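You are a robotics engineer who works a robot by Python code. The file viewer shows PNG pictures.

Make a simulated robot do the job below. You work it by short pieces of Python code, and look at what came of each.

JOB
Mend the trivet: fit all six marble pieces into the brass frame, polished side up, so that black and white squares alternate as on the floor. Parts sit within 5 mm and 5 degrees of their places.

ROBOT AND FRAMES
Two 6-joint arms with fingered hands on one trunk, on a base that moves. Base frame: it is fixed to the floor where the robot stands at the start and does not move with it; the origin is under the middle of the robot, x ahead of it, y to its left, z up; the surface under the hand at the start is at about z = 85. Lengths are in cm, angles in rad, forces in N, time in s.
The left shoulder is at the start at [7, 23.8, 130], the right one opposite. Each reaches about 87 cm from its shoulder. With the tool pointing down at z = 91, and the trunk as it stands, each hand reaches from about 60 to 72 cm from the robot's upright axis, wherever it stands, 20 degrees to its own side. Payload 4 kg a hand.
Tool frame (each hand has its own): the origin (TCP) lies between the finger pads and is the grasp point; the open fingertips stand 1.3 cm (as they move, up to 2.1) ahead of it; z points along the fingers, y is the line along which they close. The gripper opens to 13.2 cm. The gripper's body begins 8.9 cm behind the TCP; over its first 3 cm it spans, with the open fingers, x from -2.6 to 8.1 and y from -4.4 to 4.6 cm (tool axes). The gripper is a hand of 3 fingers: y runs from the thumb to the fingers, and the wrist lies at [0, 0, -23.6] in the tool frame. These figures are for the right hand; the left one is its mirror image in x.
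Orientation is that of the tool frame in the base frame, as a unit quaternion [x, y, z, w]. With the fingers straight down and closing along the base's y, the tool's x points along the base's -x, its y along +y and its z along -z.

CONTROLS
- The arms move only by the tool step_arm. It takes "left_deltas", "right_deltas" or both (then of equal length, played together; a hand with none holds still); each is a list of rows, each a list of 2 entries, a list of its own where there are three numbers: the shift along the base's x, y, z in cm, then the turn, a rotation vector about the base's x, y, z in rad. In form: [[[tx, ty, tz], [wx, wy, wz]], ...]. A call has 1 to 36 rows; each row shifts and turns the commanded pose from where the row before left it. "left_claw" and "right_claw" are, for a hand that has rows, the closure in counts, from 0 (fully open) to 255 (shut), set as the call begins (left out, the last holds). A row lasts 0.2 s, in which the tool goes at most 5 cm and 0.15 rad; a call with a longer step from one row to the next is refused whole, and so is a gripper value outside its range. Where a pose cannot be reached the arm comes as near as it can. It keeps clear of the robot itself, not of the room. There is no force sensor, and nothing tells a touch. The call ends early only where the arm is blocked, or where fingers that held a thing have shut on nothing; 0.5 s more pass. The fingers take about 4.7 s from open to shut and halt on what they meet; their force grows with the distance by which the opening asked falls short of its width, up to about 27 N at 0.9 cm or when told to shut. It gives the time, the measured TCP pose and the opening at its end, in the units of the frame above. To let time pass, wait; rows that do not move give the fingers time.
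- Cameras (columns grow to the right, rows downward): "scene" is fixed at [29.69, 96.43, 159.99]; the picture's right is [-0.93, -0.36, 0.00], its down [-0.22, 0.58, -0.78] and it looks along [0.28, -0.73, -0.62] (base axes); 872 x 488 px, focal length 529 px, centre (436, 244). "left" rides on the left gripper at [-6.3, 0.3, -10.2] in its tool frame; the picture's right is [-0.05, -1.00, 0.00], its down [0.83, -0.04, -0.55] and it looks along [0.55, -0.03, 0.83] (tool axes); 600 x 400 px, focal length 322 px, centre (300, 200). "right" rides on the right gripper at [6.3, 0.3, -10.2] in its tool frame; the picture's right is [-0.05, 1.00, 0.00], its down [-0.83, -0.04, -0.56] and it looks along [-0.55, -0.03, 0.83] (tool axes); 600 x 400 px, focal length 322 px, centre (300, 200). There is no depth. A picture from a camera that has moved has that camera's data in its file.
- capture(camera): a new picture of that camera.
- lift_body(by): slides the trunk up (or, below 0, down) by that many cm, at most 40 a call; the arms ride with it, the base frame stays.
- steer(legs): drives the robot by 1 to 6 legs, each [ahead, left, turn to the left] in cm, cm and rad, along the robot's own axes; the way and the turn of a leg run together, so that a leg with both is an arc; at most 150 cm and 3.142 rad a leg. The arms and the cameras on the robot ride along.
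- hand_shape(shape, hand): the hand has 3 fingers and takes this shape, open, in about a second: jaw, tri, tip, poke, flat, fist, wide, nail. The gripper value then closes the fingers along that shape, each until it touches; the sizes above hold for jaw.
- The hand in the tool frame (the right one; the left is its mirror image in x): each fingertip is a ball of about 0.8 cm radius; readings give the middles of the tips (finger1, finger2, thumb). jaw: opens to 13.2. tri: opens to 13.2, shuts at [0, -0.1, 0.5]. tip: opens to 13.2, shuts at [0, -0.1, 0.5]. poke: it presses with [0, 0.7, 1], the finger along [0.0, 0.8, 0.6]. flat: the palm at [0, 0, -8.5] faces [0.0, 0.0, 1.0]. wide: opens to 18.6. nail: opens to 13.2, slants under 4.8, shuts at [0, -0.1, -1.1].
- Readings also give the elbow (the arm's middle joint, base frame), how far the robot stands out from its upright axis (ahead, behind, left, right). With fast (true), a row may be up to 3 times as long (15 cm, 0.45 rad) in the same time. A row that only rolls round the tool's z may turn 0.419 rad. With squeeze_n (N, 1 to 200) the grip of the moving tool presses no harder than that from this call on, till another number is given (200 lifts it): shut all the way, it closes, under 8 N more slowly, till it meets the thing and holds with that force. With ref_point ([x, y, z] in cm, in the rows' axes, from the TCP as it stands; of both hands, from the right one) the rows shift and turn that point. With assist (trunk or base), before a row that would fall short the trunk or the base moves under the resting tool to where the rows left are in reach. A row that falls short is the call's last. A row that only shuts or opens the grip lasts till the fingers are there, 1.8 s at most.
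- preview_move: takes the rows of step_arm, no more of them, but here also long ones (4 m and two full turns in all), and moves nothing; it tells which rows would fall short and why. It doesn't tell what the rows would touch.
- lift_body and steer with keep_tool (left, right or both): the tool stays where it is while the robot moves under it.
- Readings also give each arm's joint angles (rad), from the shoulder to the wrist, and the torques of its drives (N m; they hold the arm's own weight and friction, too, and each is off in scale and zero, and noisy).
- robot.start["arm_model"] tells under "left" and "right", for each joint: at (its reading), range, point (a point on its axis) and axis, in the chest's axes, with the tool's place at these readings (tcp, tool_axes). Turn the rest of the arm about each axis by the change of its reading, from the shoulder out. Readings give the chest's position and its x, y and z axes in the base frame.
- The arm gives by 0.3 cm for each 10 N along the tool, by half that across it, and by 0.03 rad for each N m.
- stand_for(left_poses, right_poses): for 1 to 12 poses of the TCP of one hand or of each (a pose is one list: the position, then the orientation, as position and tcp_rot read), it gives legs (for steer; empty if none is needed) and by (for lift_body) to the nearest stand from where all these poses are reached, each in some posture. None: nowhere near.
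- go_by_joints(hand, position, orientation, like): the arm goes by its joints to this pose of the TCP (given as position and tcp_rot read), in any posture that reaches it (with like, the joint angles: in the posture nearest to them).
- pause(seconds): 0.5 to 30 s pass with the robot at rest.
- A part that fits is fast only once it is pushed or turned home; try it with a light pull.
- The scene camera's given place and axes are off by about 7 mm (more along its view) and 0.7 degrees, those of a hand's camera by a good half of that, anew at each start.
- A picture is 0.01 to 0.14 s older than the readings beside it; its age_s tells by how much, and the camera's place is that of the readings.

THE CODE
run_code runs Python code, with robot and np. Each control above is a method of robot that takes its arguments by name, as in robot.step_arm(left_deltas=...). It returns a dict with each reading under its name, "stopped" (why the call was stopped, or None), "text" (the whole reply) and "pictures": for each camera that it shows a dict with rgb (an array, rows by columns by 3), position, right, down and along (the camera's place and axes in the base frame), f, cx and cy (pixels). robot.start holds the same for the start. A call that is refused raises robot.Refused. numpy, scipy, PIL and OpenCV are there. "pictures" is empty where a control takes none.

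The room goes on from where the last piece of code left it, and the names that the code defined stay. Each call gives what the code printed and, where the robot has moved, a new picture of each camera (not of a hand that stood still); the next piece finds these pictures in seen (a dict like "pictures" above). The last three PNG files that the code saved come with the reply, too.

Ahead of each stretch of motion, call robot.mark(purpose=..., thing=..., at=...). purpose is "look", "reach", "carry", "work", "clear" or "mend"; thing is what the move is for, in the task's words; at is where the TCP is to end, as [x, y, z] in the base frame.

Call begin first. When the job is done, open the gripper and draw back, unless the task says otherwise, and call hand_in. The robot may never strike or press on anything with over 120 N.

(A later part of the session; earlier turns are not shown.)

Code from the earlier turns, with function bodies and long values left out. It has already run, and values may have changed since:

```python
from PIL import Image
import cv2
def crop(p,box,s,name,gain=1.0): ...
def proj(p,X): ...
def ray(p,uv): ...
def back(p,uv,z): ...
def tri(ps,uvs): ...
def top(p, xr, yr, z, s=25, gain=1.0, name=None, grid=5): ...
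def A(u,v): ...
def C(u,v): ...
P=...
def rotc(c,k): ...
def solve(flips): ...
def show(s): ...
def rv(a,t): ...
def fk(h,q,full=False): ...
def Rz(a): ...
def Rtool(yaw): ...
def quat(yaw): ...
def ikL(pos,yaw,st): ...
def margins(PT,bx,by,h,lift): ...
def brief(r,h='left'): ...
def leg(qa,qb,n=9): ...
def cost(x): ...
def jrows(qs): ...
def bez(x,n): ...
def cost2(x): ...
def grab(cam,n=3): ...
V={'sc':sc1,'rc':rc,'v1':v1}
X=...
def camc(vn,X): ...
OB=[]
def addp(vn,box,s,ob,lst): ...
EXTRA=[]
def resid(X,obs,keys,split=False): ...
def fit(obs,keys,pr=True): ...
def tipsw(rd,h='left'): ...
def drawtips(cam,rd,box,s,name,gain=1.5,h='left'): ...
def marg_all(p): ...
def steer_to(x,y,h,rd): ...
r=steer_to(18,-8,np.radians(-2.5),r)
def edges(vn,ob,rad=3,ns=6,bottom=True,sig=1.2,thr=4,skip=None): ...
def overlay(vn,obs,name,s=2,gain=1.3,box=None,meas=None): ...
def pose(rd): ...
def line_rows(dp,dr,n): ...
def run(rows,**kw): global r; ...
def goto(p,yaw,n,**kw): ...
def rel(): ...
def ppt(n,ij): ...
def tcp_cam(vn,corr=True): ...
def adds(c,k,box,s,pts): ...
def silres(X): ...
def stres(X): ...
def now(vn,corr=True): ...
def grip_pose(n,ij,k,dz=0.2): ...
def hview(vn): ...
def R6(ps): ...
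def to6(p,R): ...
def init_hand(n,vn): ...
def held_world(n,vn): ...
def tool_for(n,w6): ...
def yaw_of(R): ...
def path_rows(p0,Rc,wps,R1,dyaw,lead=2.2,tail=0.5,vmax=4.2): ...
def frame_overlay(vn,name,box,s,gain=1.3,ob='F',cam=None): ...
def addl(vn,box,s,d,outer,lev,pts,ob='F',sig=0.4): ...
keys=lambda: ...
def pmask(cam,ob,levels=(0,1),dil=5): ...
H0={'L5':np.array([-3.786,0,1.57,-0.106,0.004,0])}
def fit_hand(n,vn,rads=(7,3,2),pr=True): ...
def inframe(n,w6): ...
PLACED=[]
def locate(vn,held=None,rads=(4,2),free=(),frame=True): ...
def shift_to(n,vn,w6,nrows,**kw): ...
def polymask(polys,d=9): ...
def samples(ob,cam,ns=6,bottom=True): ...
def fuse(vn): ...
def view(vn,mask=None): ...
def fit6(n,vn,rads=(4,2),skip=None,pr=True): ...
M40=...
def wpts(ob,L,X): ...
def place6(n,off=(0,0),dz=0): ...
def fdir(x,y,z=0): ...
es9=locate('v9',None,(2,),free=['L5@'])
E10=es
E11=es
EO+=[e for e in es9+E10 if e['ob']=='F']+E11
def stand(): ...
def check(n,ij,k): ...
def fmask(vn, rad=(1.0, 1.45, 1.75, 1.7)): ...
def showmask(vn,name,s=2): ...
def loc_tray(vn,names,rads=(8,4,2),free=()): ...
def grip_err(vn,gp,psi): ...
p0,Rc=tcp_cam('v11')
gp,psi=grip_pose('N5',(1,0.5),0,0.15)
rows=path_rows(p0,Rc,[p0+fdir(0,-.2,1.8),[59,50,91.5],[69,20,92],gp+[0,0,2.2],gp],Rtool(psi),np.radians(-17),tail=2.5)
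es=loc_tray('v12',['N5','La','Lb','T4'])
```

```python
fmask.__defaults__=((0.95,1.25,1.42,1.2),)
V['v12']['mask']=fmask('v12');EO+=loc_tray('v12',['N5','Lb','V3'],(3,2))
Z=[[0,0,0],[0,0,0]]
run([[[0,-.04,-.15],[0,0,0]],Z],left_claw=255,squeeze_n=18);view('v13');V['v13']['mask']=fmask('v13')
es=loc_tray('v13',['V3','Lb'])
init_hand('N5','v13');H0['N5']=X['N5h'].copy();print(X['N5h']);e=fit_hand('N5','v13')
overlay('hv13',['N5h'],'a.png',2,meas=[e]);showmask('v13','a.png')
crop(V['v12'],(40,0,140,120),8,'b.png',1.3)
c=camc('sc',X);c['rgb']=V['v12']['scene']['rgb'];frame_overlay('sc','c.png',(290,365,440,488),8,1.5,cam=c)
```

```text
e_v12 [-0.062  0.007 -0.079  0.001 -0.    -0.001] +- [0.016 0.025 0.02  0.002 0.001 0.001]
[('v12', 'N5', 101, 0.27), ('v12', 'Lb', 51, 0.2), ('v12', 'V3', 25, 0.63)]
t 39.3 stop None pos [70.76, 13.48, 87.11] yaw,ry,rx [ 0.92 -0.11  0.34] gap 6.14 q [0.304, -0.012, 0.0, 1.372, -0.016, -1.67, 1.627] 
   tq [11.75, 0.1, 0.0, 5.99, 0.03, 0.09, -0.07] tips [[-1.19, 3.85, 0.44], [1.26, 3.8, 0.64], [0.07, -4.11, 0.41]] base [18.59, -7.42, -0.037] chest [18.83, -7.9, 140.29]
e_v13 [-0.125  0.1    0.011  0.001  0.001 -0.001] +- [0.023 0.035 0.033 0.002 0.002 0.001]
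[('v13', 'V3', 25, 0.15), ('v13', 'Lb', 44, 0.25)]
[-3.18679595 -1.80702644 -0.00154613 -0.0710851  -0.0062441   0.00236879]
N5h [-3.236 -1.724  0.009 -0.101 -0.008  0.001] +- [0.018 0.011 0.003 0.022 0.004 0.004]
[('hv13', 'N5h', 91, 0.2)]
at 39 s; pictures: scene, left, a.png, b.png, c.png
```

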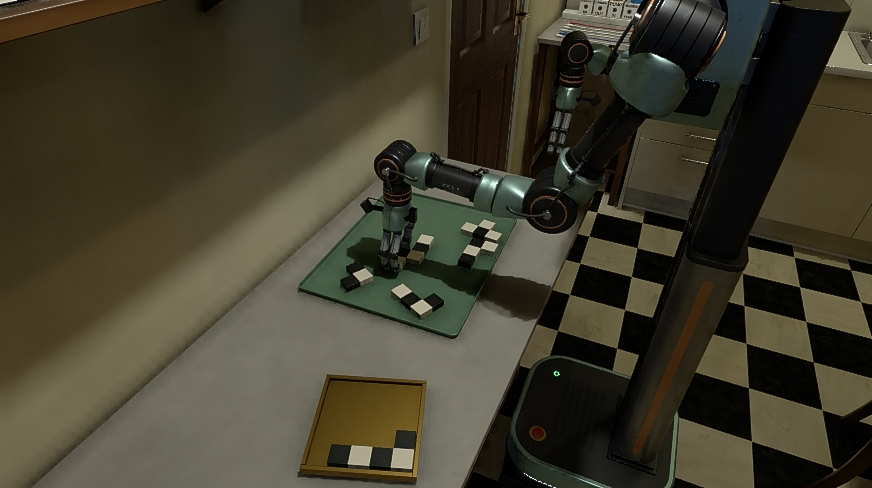

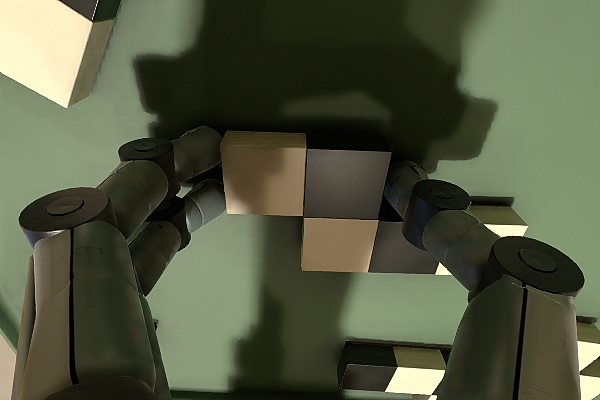

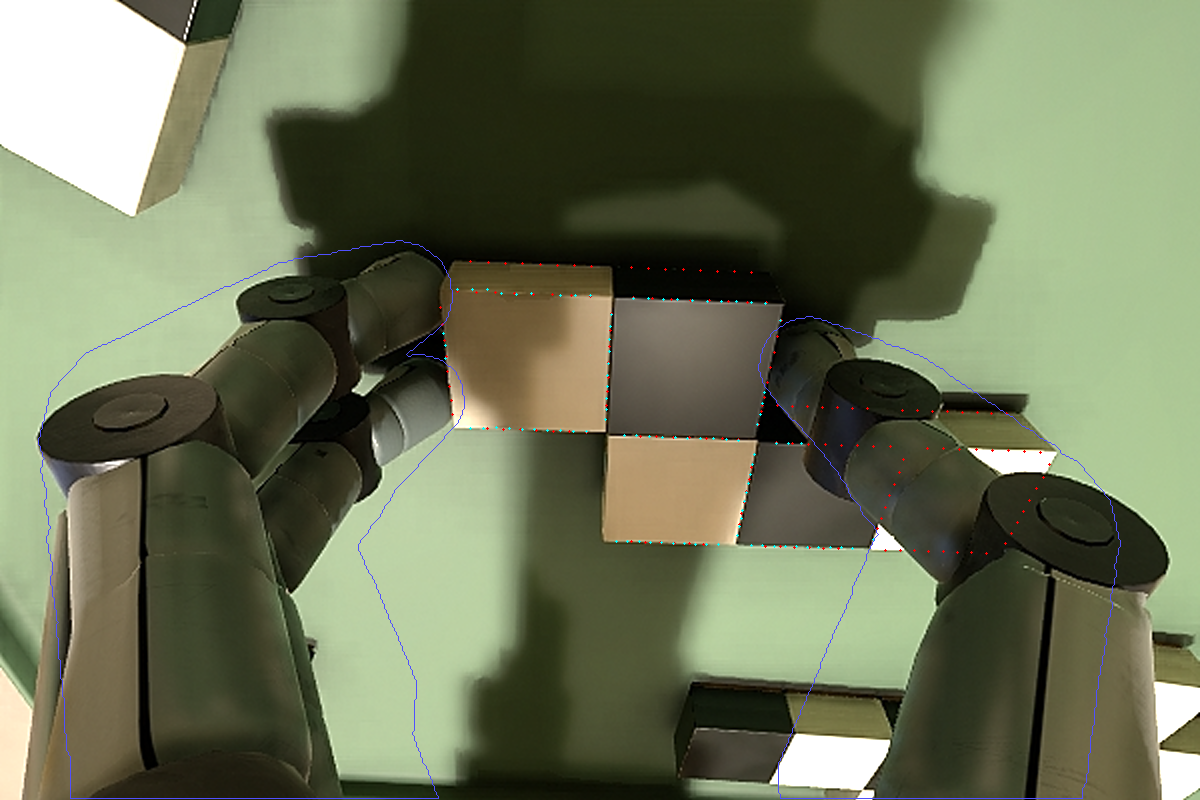

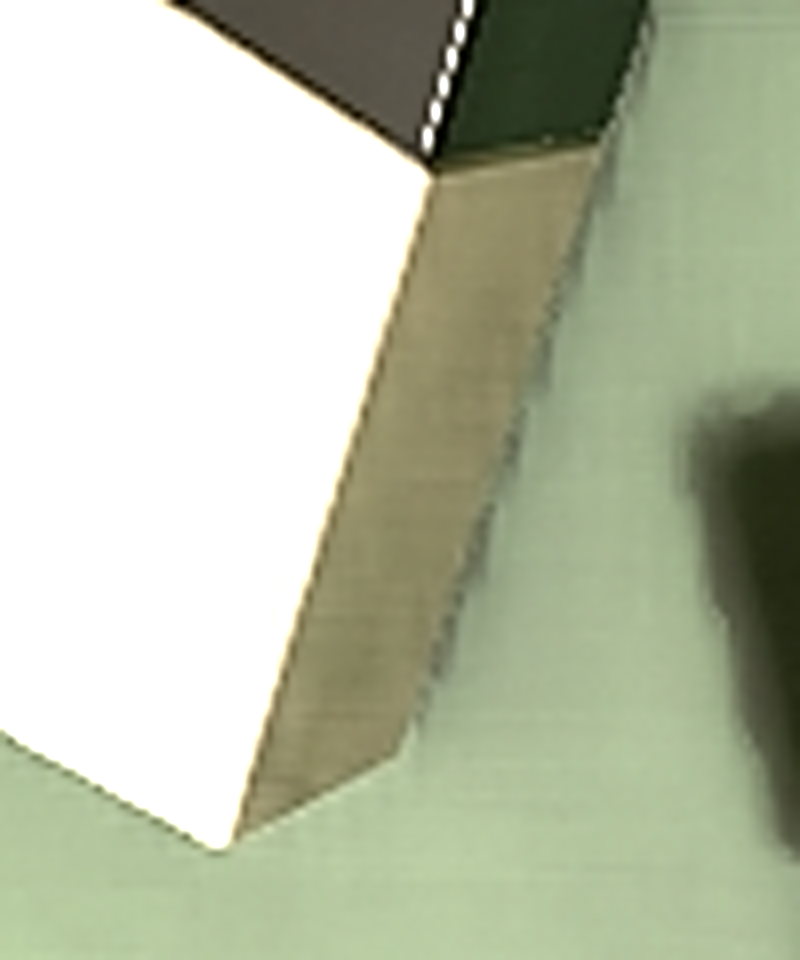

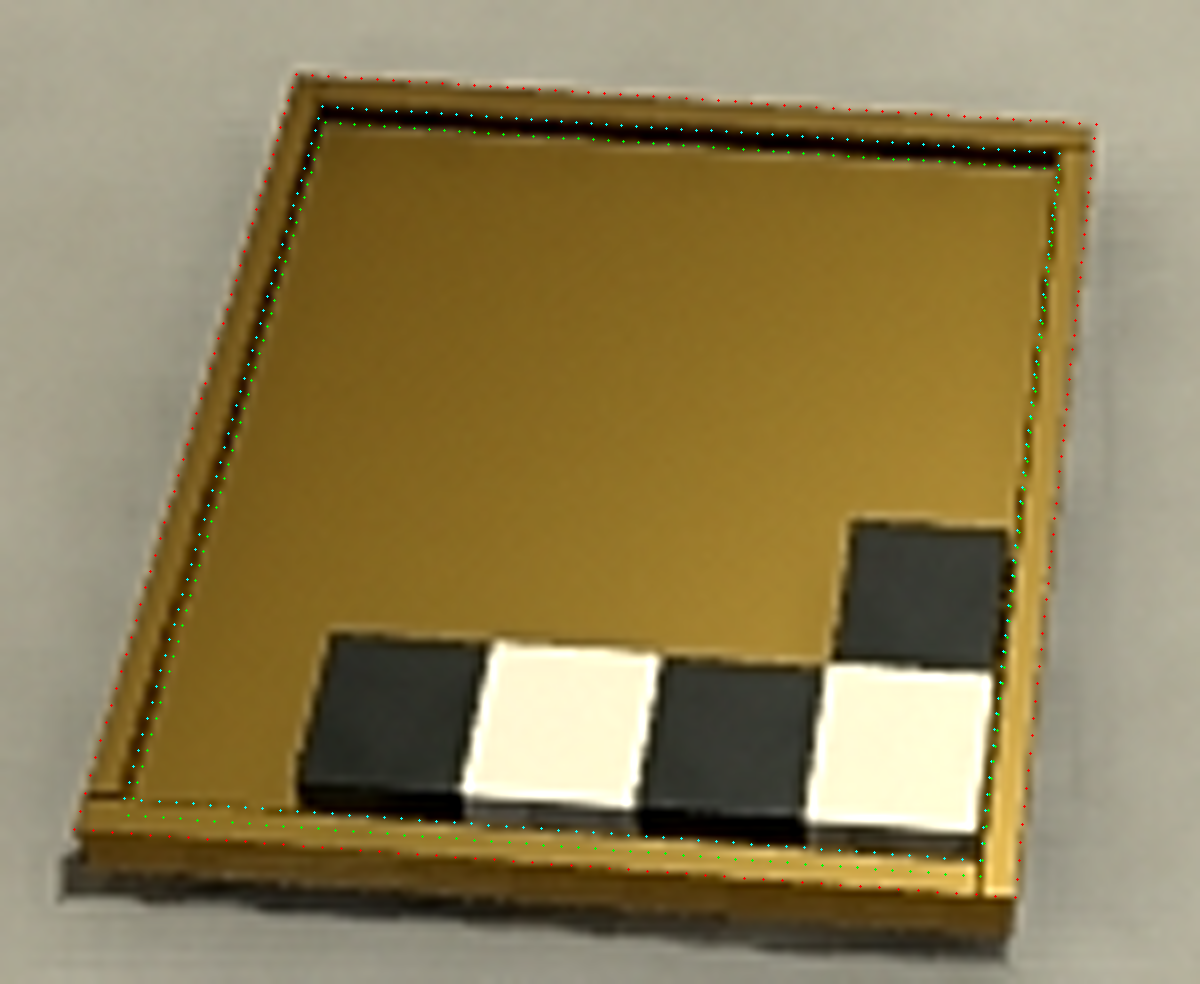

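```python
M63=polymask([[(10,400),(30,258),(32,243),(17,220),(38,193),(90,185),(122,163),(118,148),(145,136),(172,138),(203,124),(222,133),(222,165),(210,178),(224,183),(226,210),(190,235),(143,297),(157,325),(172,400)],[(444,400),(452,350),(472,292),(425,245),(402,232),(402,217),(384,190),(388,165),(405,158),(425,177),(468,188),(468,210),(512,235),(565,248),(586,278),(575,305),(580,400)]],5)
V['v13']['mask']=M63;fit_hand('N5','v13',(3,2))
pt,Rt=tool_for('N5',place6('N5',(0,-0.1),2.3));print(pt,np.degrees(yaw_of(Rt)))
p0,Rc=tcp_cam('v13')
rows=path_rows(p0,Rc,[p0+[0,0,2.3],p0+[-.7,3,4.5],[65,36,92.5],pt+[.7,-3,0.8],pt],Rt,np.radians(-164),lead=2.6);print(len(rows))
robot.mark(purpose='carry',thing='zigzag marble piece',at=tool_for('N5',place6('N5'))[0].tolist())
run(rows);view('v14',M63)
eh=fit_hand('N5','v14',(5,3,2));es=locate('v14','N5',(7,4,2));inframe('N5',held_world('N5','v14'))
overlay('v14',['F','L5@'],'a.png',2.4,meas=es);overlay('hv14',['N5h'],'b.png',2,meas=[eh])
```

```text
N5h [-3.233 -1.726  0.01  -0.099 -0.007  0.001] +- [0.018 0.01  0.003 0.022 0.003 0.004]
[('hv13', 'N5h', 97, 0.17)]
[61.44728649 53.03032385 90.1149853 ] -163.44881816527058
23
t 45.1 stop None pos [61.47, 52.86, 90.08] yaw,ry,rx [-163.56    0.08   -0.24] gap 5.71 q [0.14, 0.895, 0.0, 1.091, 0.901, -1.408, -1.618] 
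   tq [9.11, 13.68, 0.04, 3.77, -0.24, 0.06, -0.02] tips [[-1.16, 3.58, 0.54], [1.19, 3.6, 0.54], [-0.03, -3.76, 0.38]] base [18.59, -7.42, -0.037] chest [18.76, -7.56, 140.18]
N5h [-3.249 -1.755  0.009 -0.195 -0.    -0.01 ] +- [0.02  0.011 0.003 0.025 0.004 0.004]
[('hv14', 'N5h', 93, 0.41)]
e_v14 [-0.011 -0.069 -0.072  0.     0.001 -0.   ] +- [0.028 0.027 0.011 0.002 0.001 0.001]
[('v14', 'F', 115, 0.13), ('v14', 'L5@', 57, 0.13)]
N5 centre off (frame axes) [ 0.049 -0.313] yaw deg -0.18 dz 2.11 tilt [-0.005  0.012]
at 45 s; pictures: scene, left, a.png, b.png
```

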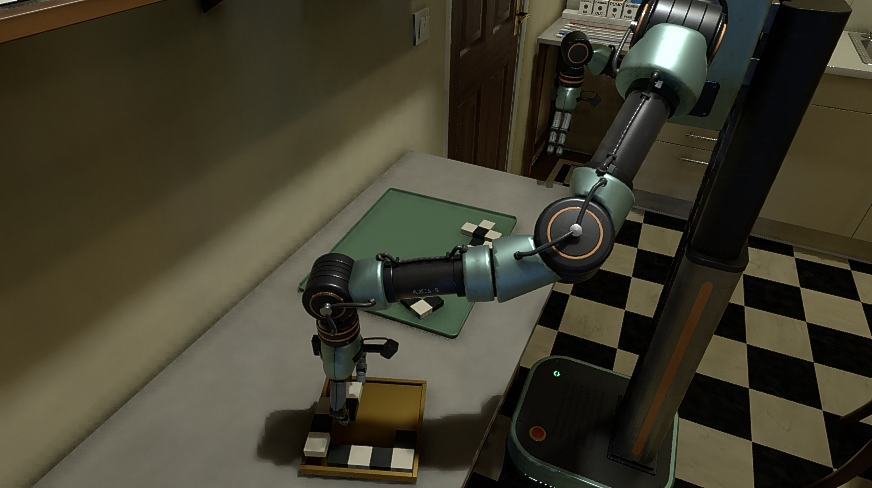

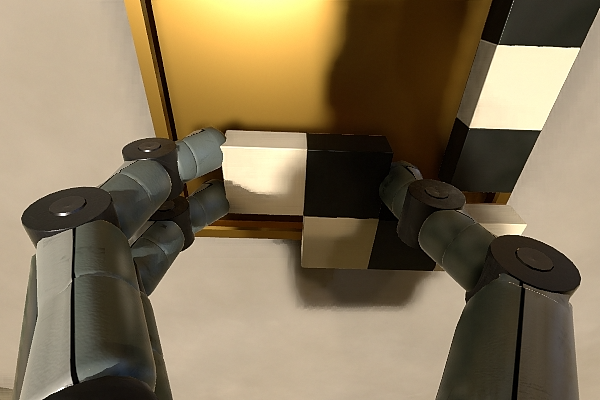

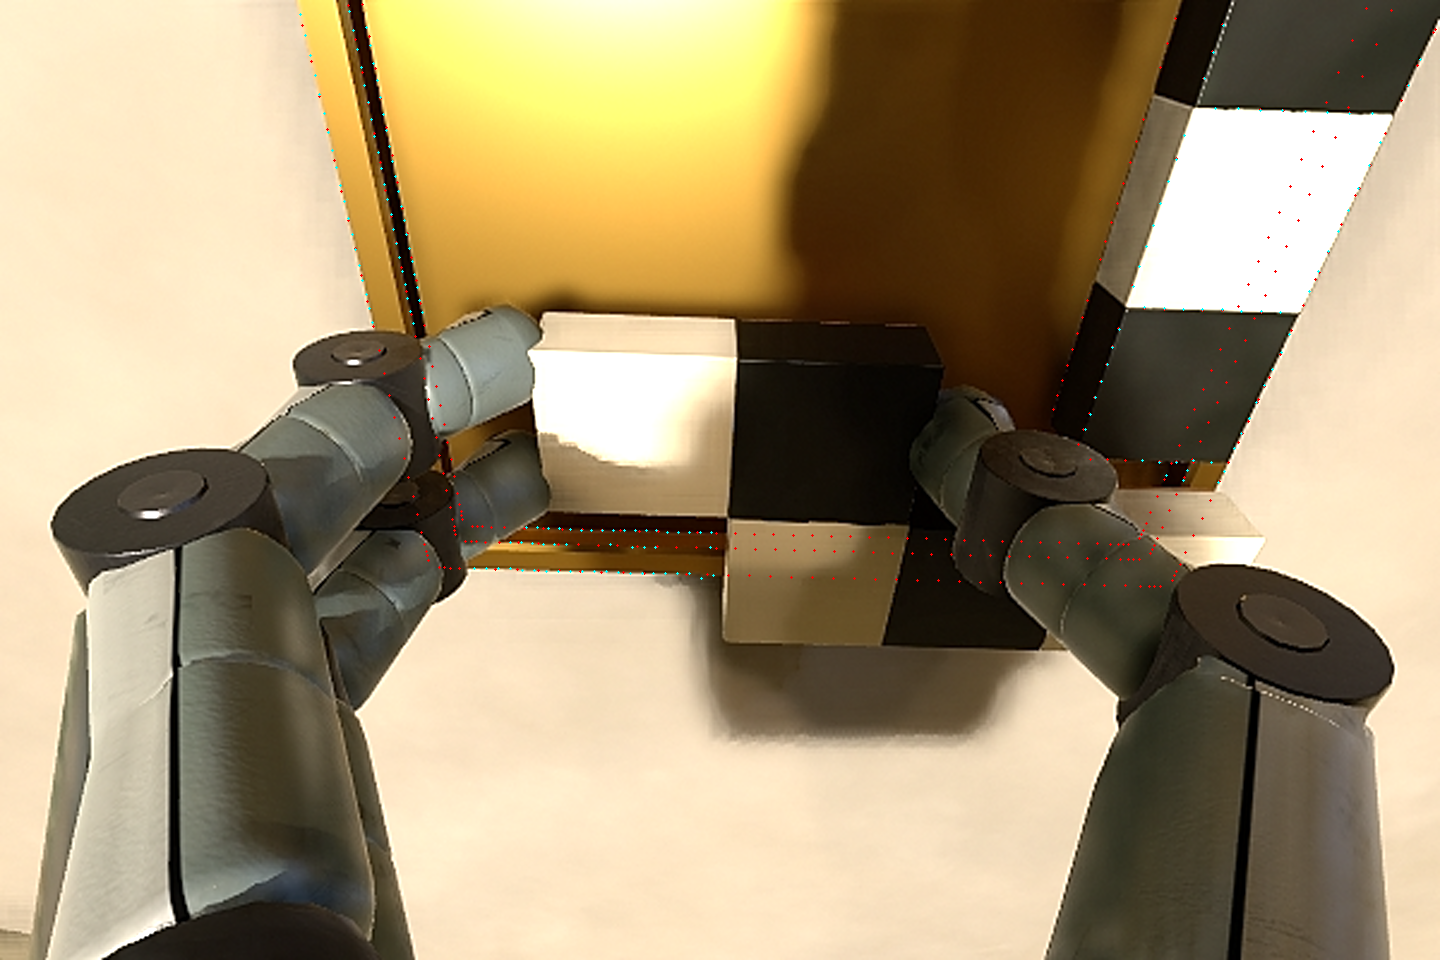

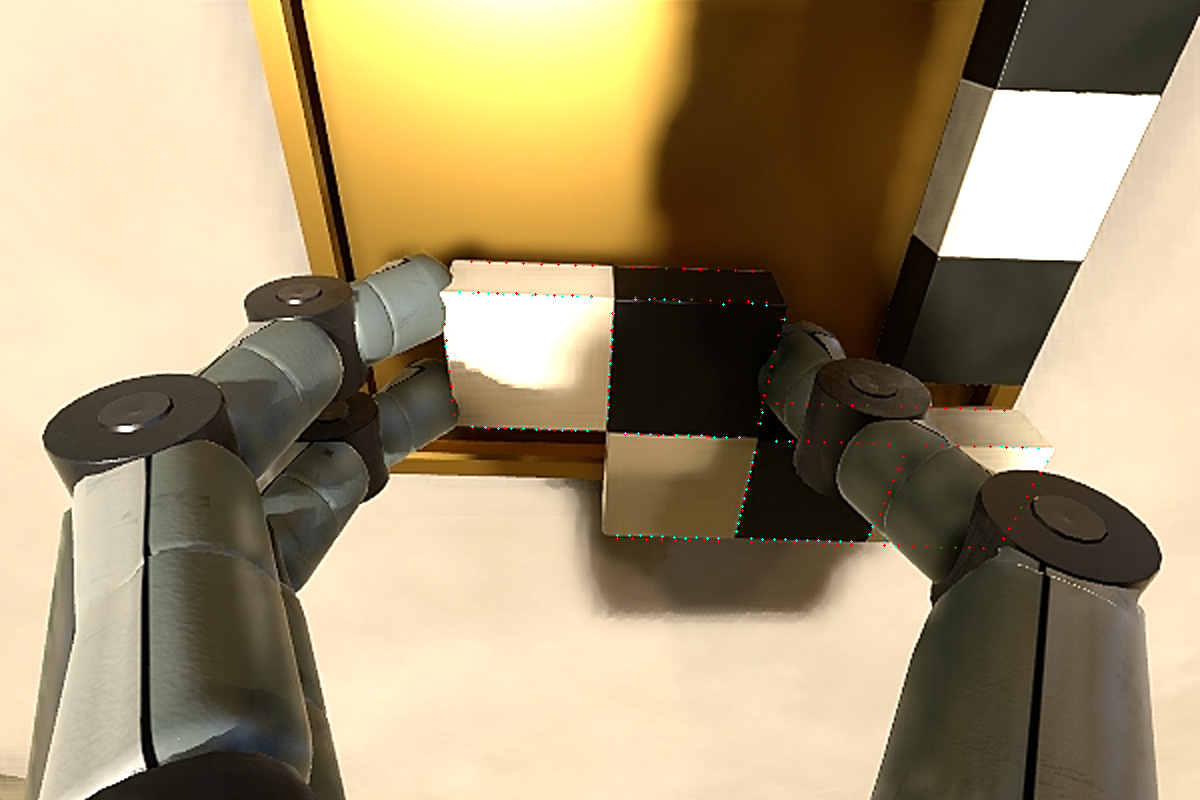

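```python
E14=es
def fit_hand(n,vn,rads=(7,3,2),pr=True,sg=(.1,.03,.03)):
    h=hview(vn);old=EXTRA[:]
    EXTRA[:]=[lambda X:(X[n+'h']-H0[n])[3:]/sg]
    for rad in rads:
        e=edges(h,n+'h',rad,ns=14,bottom=True,sig=0.8);fit([e],[n+'h'],pr and rad==rads[-1])
    EXTRA[:]=old
    return e
fit_hand('N5','v13',(4,2));print(held_world('N5','v13'))
eh=fit_hand('N5','v14',(4,3,2));inframe('N5',held_world('N5','v14'))
overlay('hv14',['N5h'],'b.png',4,box=(200,110,550,290),meas=[eh])
EO+=E14
fit(OB+EO,keys(),False)
print({k:X[k].round(3).tolist() for k in X if k not in P and k!='L5h'});inframe('L5',X['L5@'])
eh=fit_hand('N5','v14',(2,));inframe('N5',held_world('N5','v14'))
```

```text
N5h [-3.23  -1.725  0.01  -0.1   -0.008 -0.001] +- [0.014 0.008 0.002 0.019 0.003 0.004]
[('hv13', 'N5h', 159, 0.17)]
[67.46709455 11.78815394  0.02451084 86.97301053 -0.00151277 -0.00301694]
N5h [-3.233 -1.752  0.005 -0.23   0.001 -0.04 ] +- [0.014 0.008 0.002 0.019 0.003 0.004]
[('hv14', 'N5h', 166, 0.19)]
N5 centre off (frame axes) [ 0.039 -0.311] yaw deg -0.41 dz 2.08 tilt [-0.015  0.04 ]
{'left': [-0.0, 0.022, -0.437, -0.009, -0.006, 0.006], 'right': [0.137, 0.1, 0.303, -0.005, -0.002, 0.001], 'scene': [-0.581, -0.471, -0.695, 0.018, 0.005, -0.006], 'c': [3.197], 'g': [0.059], 'th': [1.402], 'zt': [87.013], 'F': [57.912, 53.83, 0.299], 'fi': [8.015], 'fo': [8.732], 'zr': [86.829], 'zf': [86.157], 'e_v1': [0.014, 0.0, 0.062, 0.0, -0.001, 0.001], 'e_v2': [-0.021, -0.029, -0.026, 0.0, -0.0, 0.002], 'e_v3': [0.018, 0.01, 0.045, 0.0, 0.0, -0.001], 'rb': [0.8, 0.856], 'e_v4': [0.023, 0.008, 0.041, 0.0, -0.0, -0.001], 'e_v5': [0.04, -0.006, 0.047, 0.0, 0.0, -0.001], 'e_v6': [-0.001, 0.067, 0.003, 0.0, 0.0, 0.001], 'ch': [0.117], 'zw': [86.719], 'e_v7': [-0.041, 0.055, 0.014, -0.0, 0.0, -0.001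], 'e_v8': [-0.0, 0.0, -0.0, -0.0, 0.0, 0.0], 'e_v9': [-0.001, -0.02, 0.0, -0.0, -0.0, -0.0], 'L5@': [49.846, 58.131, 1.87], 'zp': [87.707], 'e_v10': [-0.079, -0.061, -0.041, 0.0, 0.0, -0.001], 'e_v11': [0.039, -0.024, -0.033, -0.001, -0.0, 0.0], 'e_v12': [-0.046, 0.003, -0.068, 0.0, -0.0, -0.001], 'e_v13': [-0.0, -0.0, 0.0, -0.0, 0.0, -0.0], 'N5h': [-3.233, -1.752, 0.005, -0.23, 0.001, -0.04], 'e_v14': [-0.018, -0.042, -0.05, 0.0, 0.001, -0.0]}
L5 centre off (frame axes) [-0.039  0.089] yaw deg 0.01
N5h [-3.235 -1.741  0.005 -0.233  0.001 -0.039] +- [0.014 0.008 0.002 0.019 0.003 0.004]
[('hv14', 'N5h', 166, 0.25)]
N5 centre off (frame axes) [ 0.033 -0.311] yaw deg -0.42 dz 2.09 tilt [-0.015  0.04 ]
at 45 s; pictures: b.png
```

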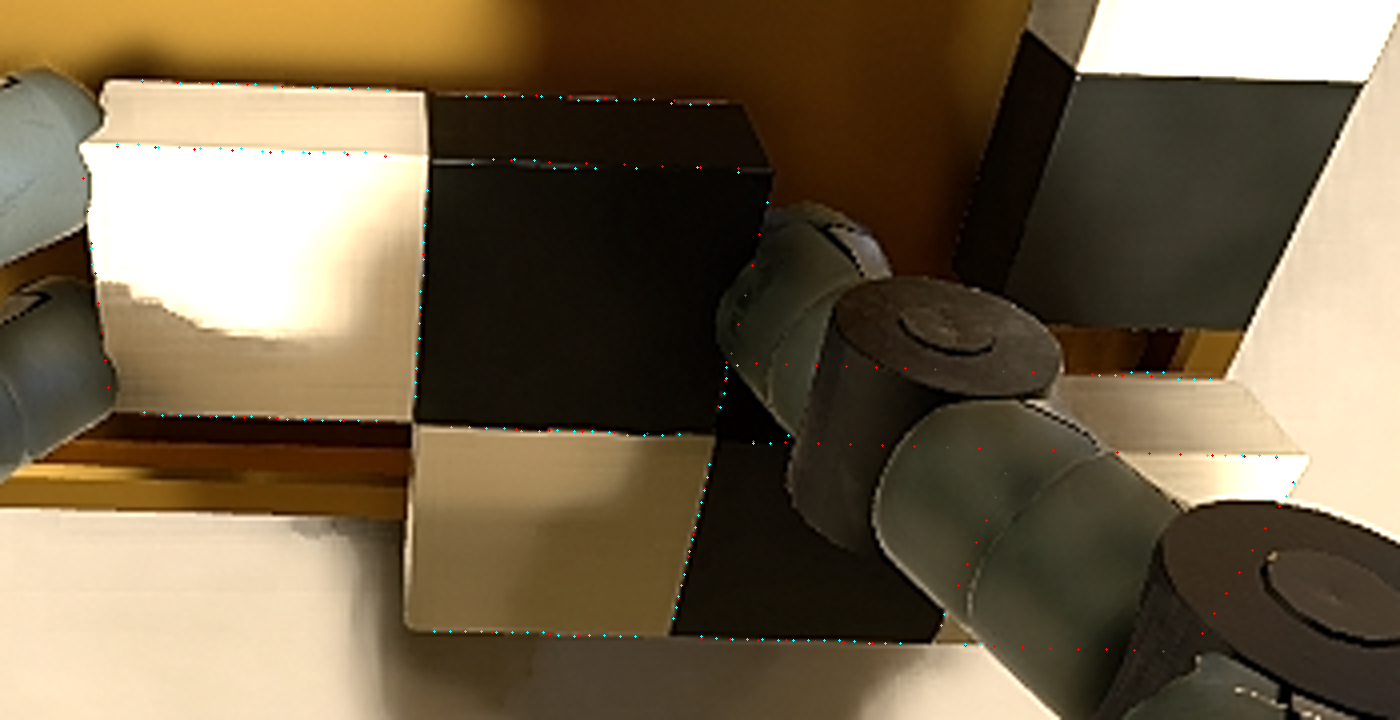

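```python
def look_held(n,vn,mask,rads=(7,4,2)):
    view(vn,mask);eh=fit_hand(n,vn,(4,2));es=locate(vn,n,rads);inframe(n,held_world(n,vn))
    overlay(vn,['F']+[k+'@' for k in PLACED],'a.png',2.4,meas=es+[{**eh,'v':vn}]);return es
shift_to('N5','v14',place6('N5',(0.04,-0.05),1.75),3);es=look_held('N5','v15',M63)
```

```text
move [-0.05  0.24 -0.48] [ 0.0154 -0.0396  0.0073]
t 46.2 stop None pos [61.47, 53.06, 89.62] yaw,ry,rx [-163.07   -2.43    0.82] gap 5.71 q [0.086, 0.916, 0.0, 1.119, 0.937, -1.337, -1.597] 
   tq [8.2, 15.0, 0.0, 3.7, -0.1, 0.25, -0.06] tips [[-1.16, 3.58, 0.54], [1.19, 3.6, 0.54], [-0.03, -3.76, 0.38]] base [18.59, -7.42, -0.037] chest [18.77, -7.56, 140.18]
N5h [-3.233 -1.74   0.007 -0.232  0.001 -0.039] +- [0.014 0.008 0.002 0.019 0.003 0.004]
[('hv15', 'N5h', 163, 0.21)]
e_v15 [ 0.046 -0.023  0.06   0.     0.    -0.001] +- [0.027 0.027 0.011 0.002 0.001 0.001]
[('v15', 'F', 114, 0.11), ('v15', 'L5@', 55, 0.12)]
N5 centre off (frame axes) [0.059 0.013] yaw deg 0.08 dz 1.78 tilt [ 0.    -0.004]
at 46 s; pictures: scene, left, a.png
```

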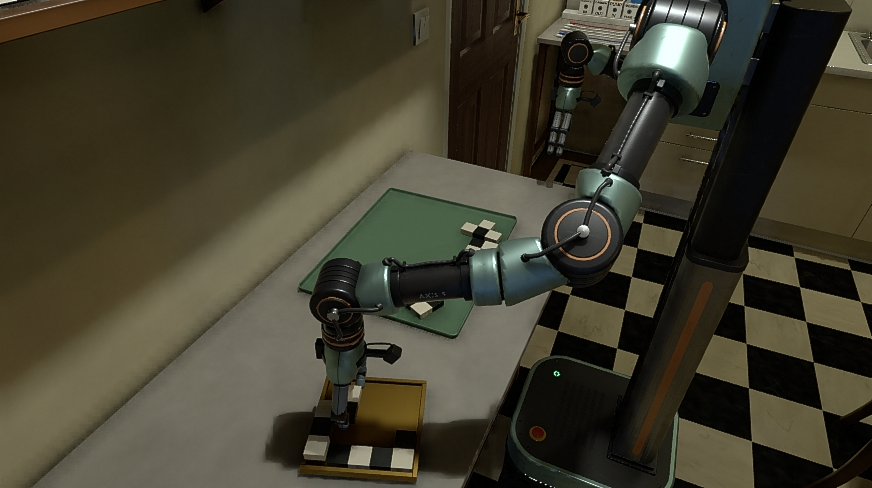

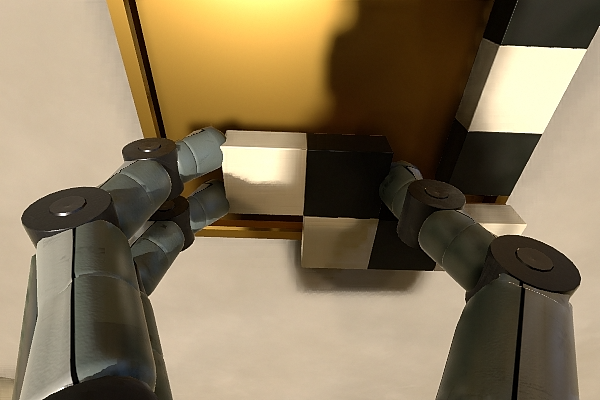

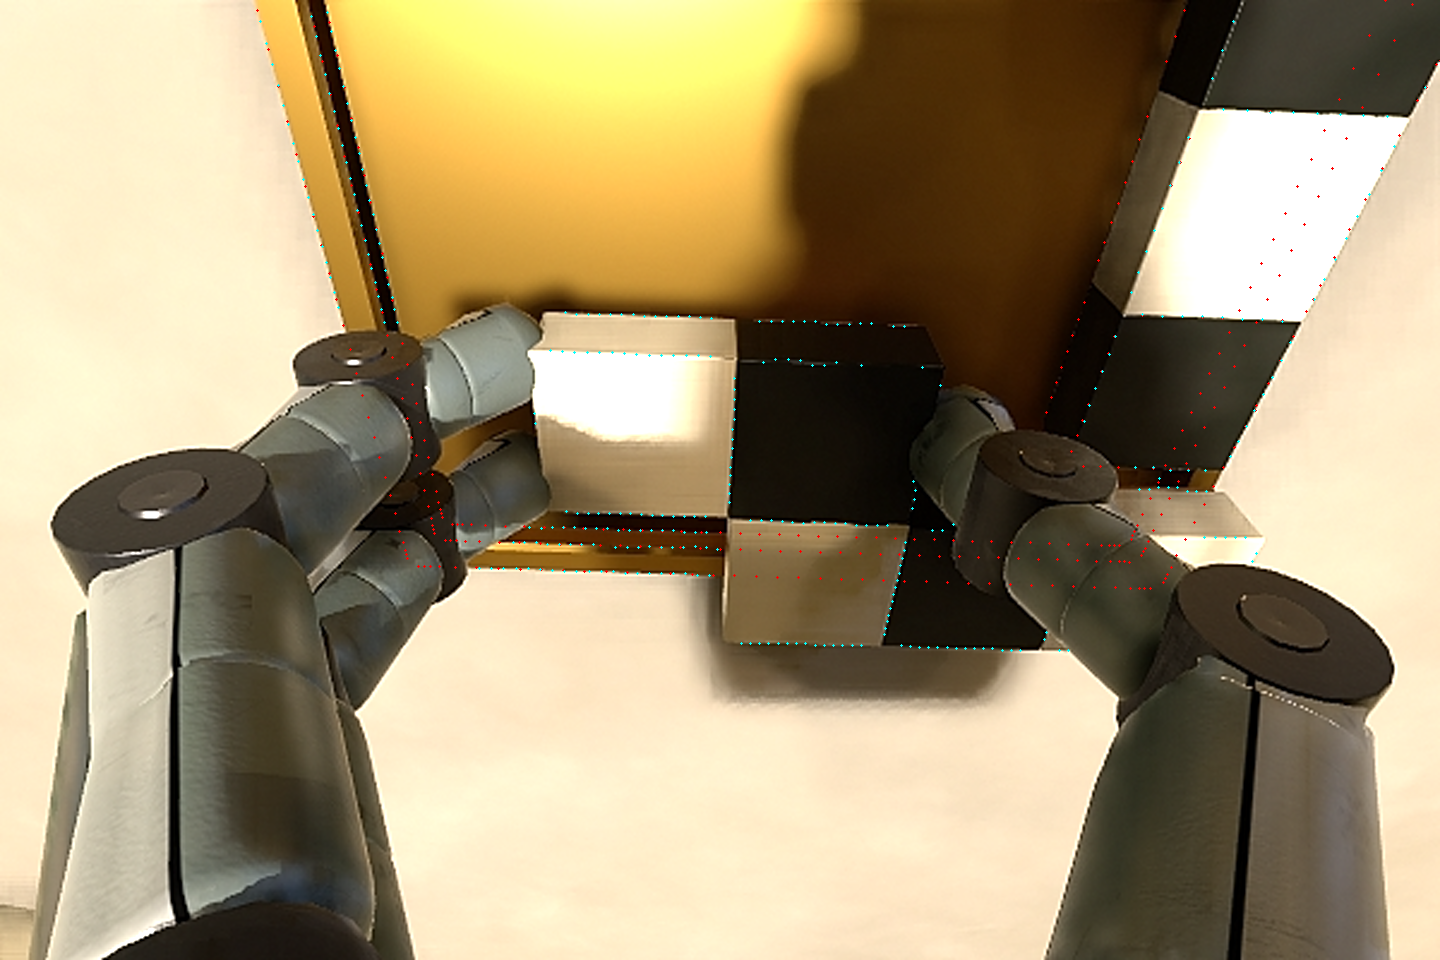

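```python
EO+=es
shift_to('N5','v15',place6('N5',(0.03,0.03),0.05),4);es=look_held('N5','v16',M63)
```

```text
move [-0.04  0.01 -1.71] [-0.0004  0.0039 -0.0014]
t 47.4 stop None pos [61.4, 53.35, 87.87] yaw,ry,rx [-163.19   -2.07    0.89] gap 5.71 q [0.108, 0.88, 0.0, 1.068, 0.899, -1.316, -1.627] 
   tq [8.82, 13.67, 0.05, 3.69, -0.35, 0.12, -0.02] tips [[-1.16, 3.58, 0.54], [1.19, 3.6, 0.54], [-0.03, -3.76, 0.38]] base [18.59, -7.42, -0.037] chest [18.76, -7.57, 140.18]
N5h [-3.249 -1.74   0.007 -0.247 -0.001 -0.035] +- [0.016 0.008 0.002 0.021 0.003 0.004]
[('hv16', 'N5h', 154, 0.19)]
e_v16 [-0.048 -0.122  0.032 -0.    -0.     0.001] +- [0.025 0.025 0.01  0.002 0.001 0.001]
[('v16', 'F', 112, 0.09), ('v16', 'L5@', 42, 0.16)]
N5 centre off (frame axes) [-0.08   0.105] yaw deg 0.13 dz 0.13 tilt [ 0.005 -0.003]
at 47 s; pictures: scene, left, a.png
```

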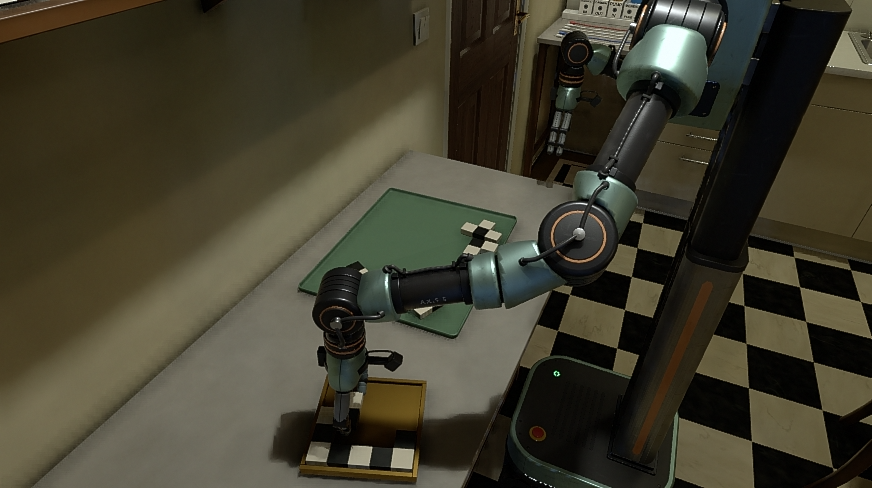

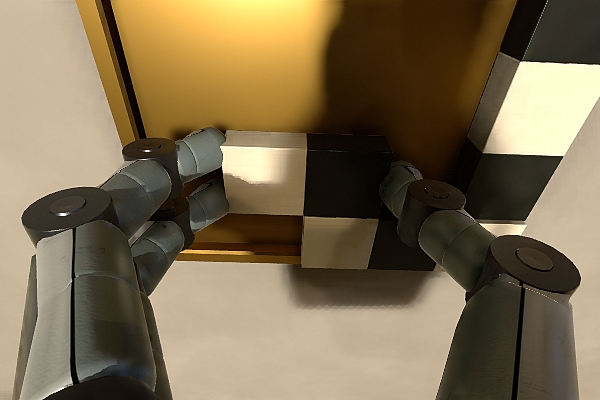

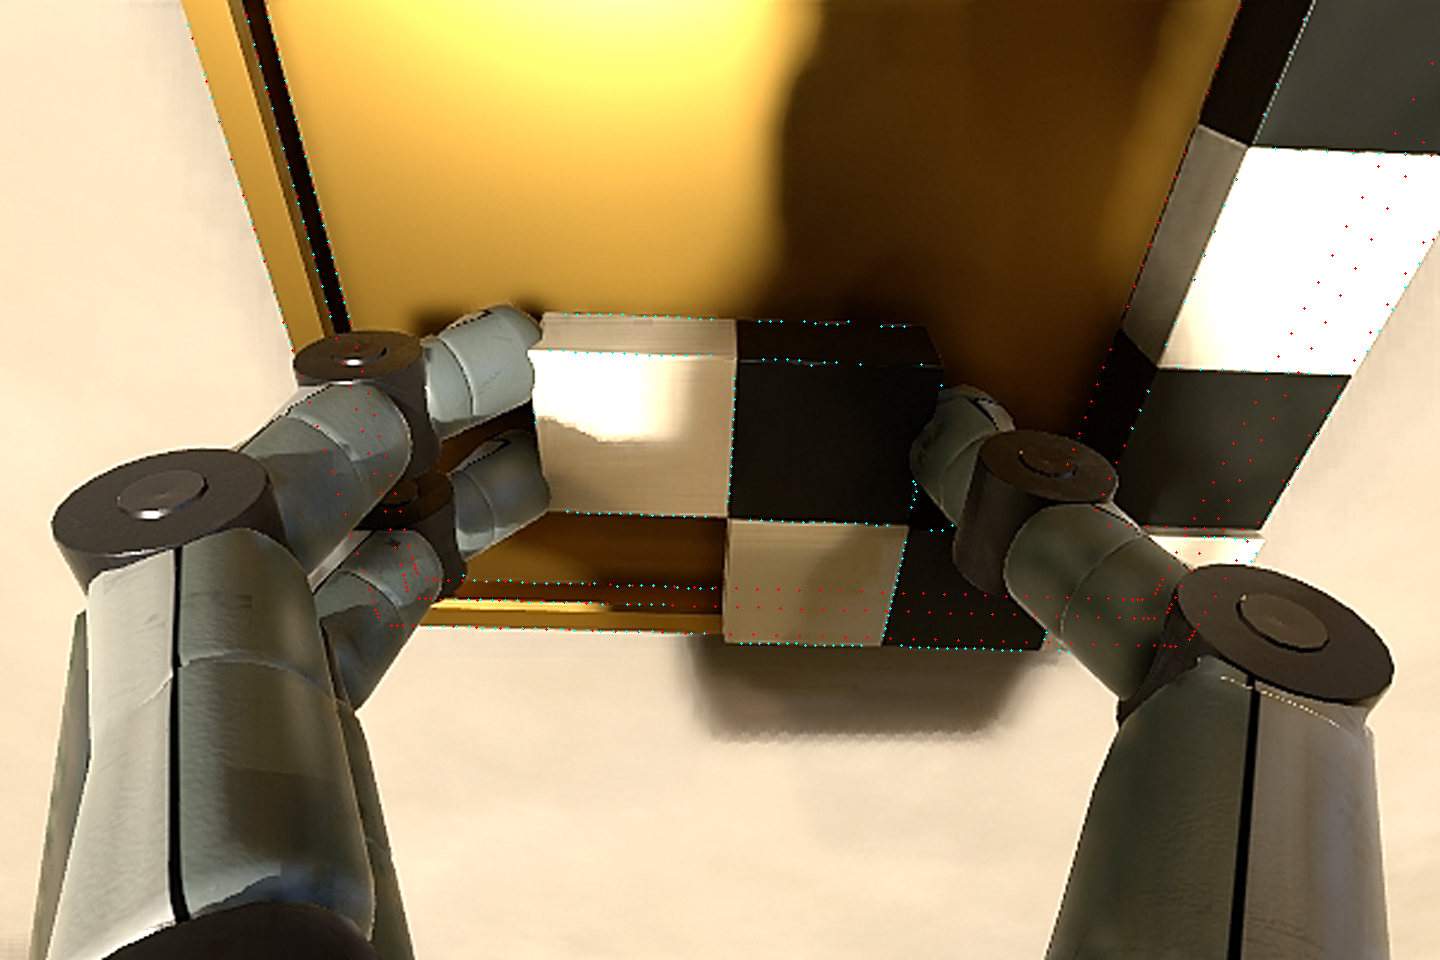

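```python
EO+=es
run([[fdir(.11,-.02,-.05).tolist(),[0,0,-.001]],[fdir(.06,0,-.1).tolist(),[0,0,-.001]]])
robot.mark(purpose='clear',thing='zigzag marble piece',at=r['left_position'])
run([Z],left_claw=118);view('v17',cv2.dilate(M63,np.ones((5,41),np.uint8)))
M71=polymask([[(0,400),(20,262),(20,245),(4,225),(25,195),(78,187),(108,163),(103,148),(130,137),(158,138),(188,123),(210,133),(210,165),(200,178),(216,183),(216,210),(180,235),(135,297),(150,325),(172,400)],[(444,400),(455,350),(478,292),(437,248),(412,234),(412,217),(394,190),(398,165),(418,159),(440,178),(484,188),(482,210),(520,237),(578,250),(599,280),(585,305),(585,400)]],7)
V['v17']['mask']=M71
X['N5@']=place6('N5',(.05,.05))[:3];PLACED.append('N5')
es=locate('v17',None,(7,4,2),free=['N5@']);inframe('N5',X['N5@']);fit6('N5','v17')
overlay('v17',['F','L5@','N5@'],'a.png',2.4,meas=es)
```

```text
t 48.1 stop None pos [61.58, 53.38, 87.81] yaw,ry,rx [-163.19   -2.1     0.66] gap 5.71 q [0.127, 0.867, 0.0, 1.049, 0.887, -1.319, -1.637] 
   tq [8.51, 13.35, 0.06, 3.54, -0.13, 0.24, -0.09] tips [[-1.16, 3.58, 0.54], [1.19, 3.6, 0.54], [-0.03, -3.76, 0.38]] base [18.59, -7.42, -0.037] chest [18.75, -7.58, 140.18]
t 49.1 stop None pos [61.61, 53.22, 87.73] yaw,ry,rx [-163.43   -1.91    0.39] gap 7.09 q [0.134, 0.864, 0.0, 1.04, 0.885, -1.323, -1.648] 
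   tq [7.39, 13.6, -0.02, 3.63, -0.03, 0.19, -0.07] tips [[-1.21, 4.25, 0.43], [1.21, 4.29, 0.58], [0.09, -4.47, 0.37]] base [18.59, -7.42, -0.037] chest [18.75, -7.6, 140.18]
e_v17 [-0.047 -0.106  0.001  0.    -0.    -0.   ] +- [0.023 0.022 0.01  0.001 0.001 0.001]
N5@ [64.117 55.73   3.441] +- [0.011 0.013 0.003]
[('v17', 'F', 115, 0.11), ('v17', 'L5@', 39, 0.16), ('v17', 'N5@', 83, 0.14)]
N5 centre off (frame axes) [ 0.089 -0.014] yaw deg 0.02
N5w [64.11  55.726  3.439 87.713 -0.003  0.003] +- [0.01  0.007 0.002 0.013 0.002 0.003]
[('v17', 'N5w', 125, 0.14)]
N5 centre off (frame axes) [ 0.084 -0.013] yaw deg -0.08 dz 0.01 tilt [-0.003  0.003]
at 49 s; pictures: scene, left, a.png
```

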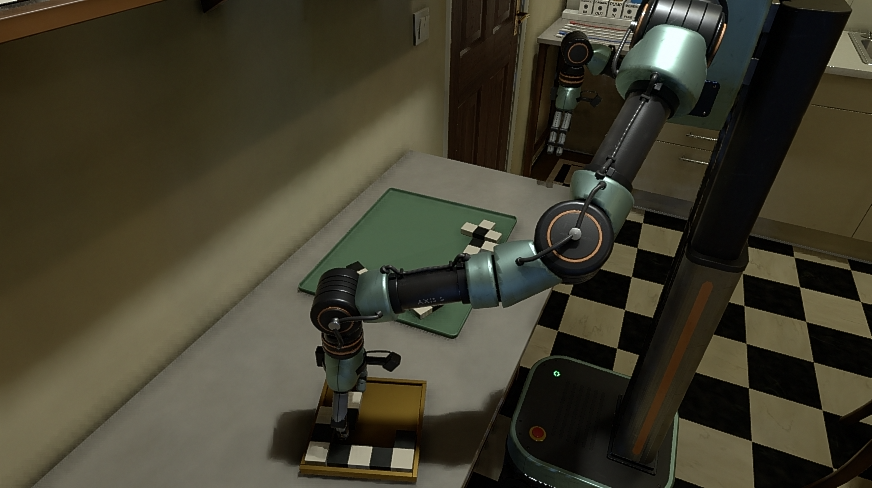

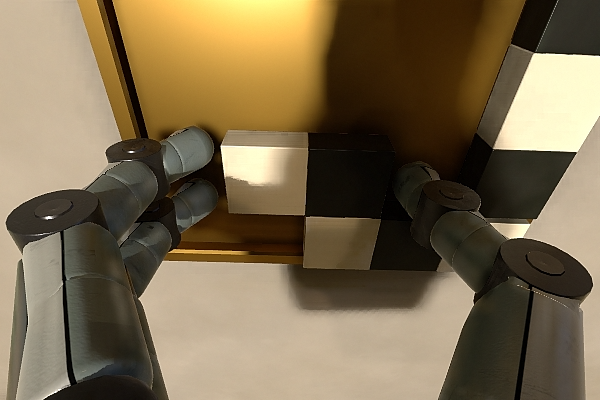

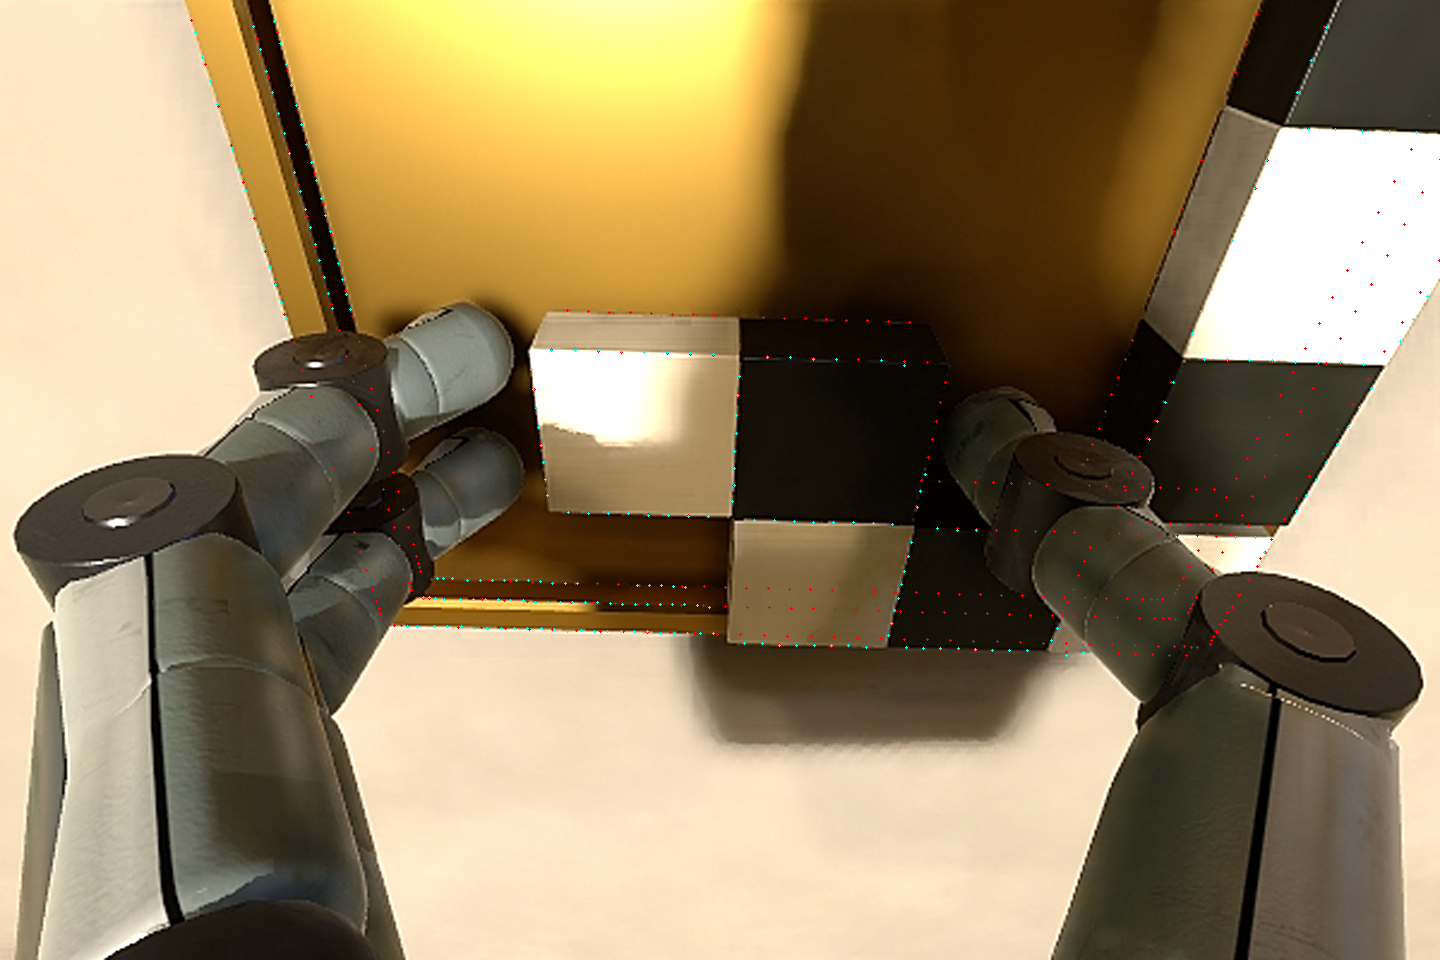

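```python
EO+=[e for e in es if e['ob']!='N5@']
def toF(p): return Rz(-X['F'][2])@(np.array(p)-np.r_[X['F'][:2],0])
p0,Rc=tcp_cam('v17');tipF=toF(p0+Rc@[0,4.27,.52]);gapf=(-4.8+.055-.014)-(tipF[1]+.8);print(tipF,gapf)
d=gapf+0.1+0.08
robot.mark(purpose='work',thing='zigzag marble piece',at=(p0+fdir(0,d)).tolist())
run([[fdir(0,d-.25,.03).tolist(),[0,0,0]],[fdir(0.02,.25).tolist(),[0,0,0]]]);view('v18',M71)
X['N5@']=place6('N5',(.08,.08))[:3]
es=locate('v18',None,(7,4,2),free=['N5@']);inframe('N5',X['N5@']);print(toF(tcp_cam('v18')[0])-toF(p0))
```

```text
[ 3.29857674 -6.05438329 87.21651152] 0.49538328639255447
t 50.4 stop None pos [61.5, 53.94, 87.74] yaw,ry,rx [-163.43   -1.91    0.39] gap 7.22 q [0.143, 0.871, 0.0, 1.012, 0.892, -1.316, -1.672] 
   tq [8.1, 13.96, 0.0, 2.93, -0.18, 0.24, -0.12] tips [[-1.26, 4.42, 0.46], [1.19, 4.41, 0.58], [0.09, -4.47, 0.37]] base [18.59, -7.42, -0.037] chest [18.75, -7.7, 140.18]
e_v18 [-0.05  -0.111 -0.012  0.     0.     0.   ] +- [0.022 0.023 0.009 0.001 0.001 0.001]
N5@ [64.053 55.828  3.436] +- [0.011 0.013 0.003]
[('v18', 'F', 109, 0.1), ('v18', 'L5@', 44, 0.14), ('v18', 'N5@', 89, 0.21)]
N5 centre off (frame axes) [0.063 0.104] yaw deg -0.26
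[-0.01231848  0.76788414  0.01669676]
at 50 s; pictures: scene, left
```

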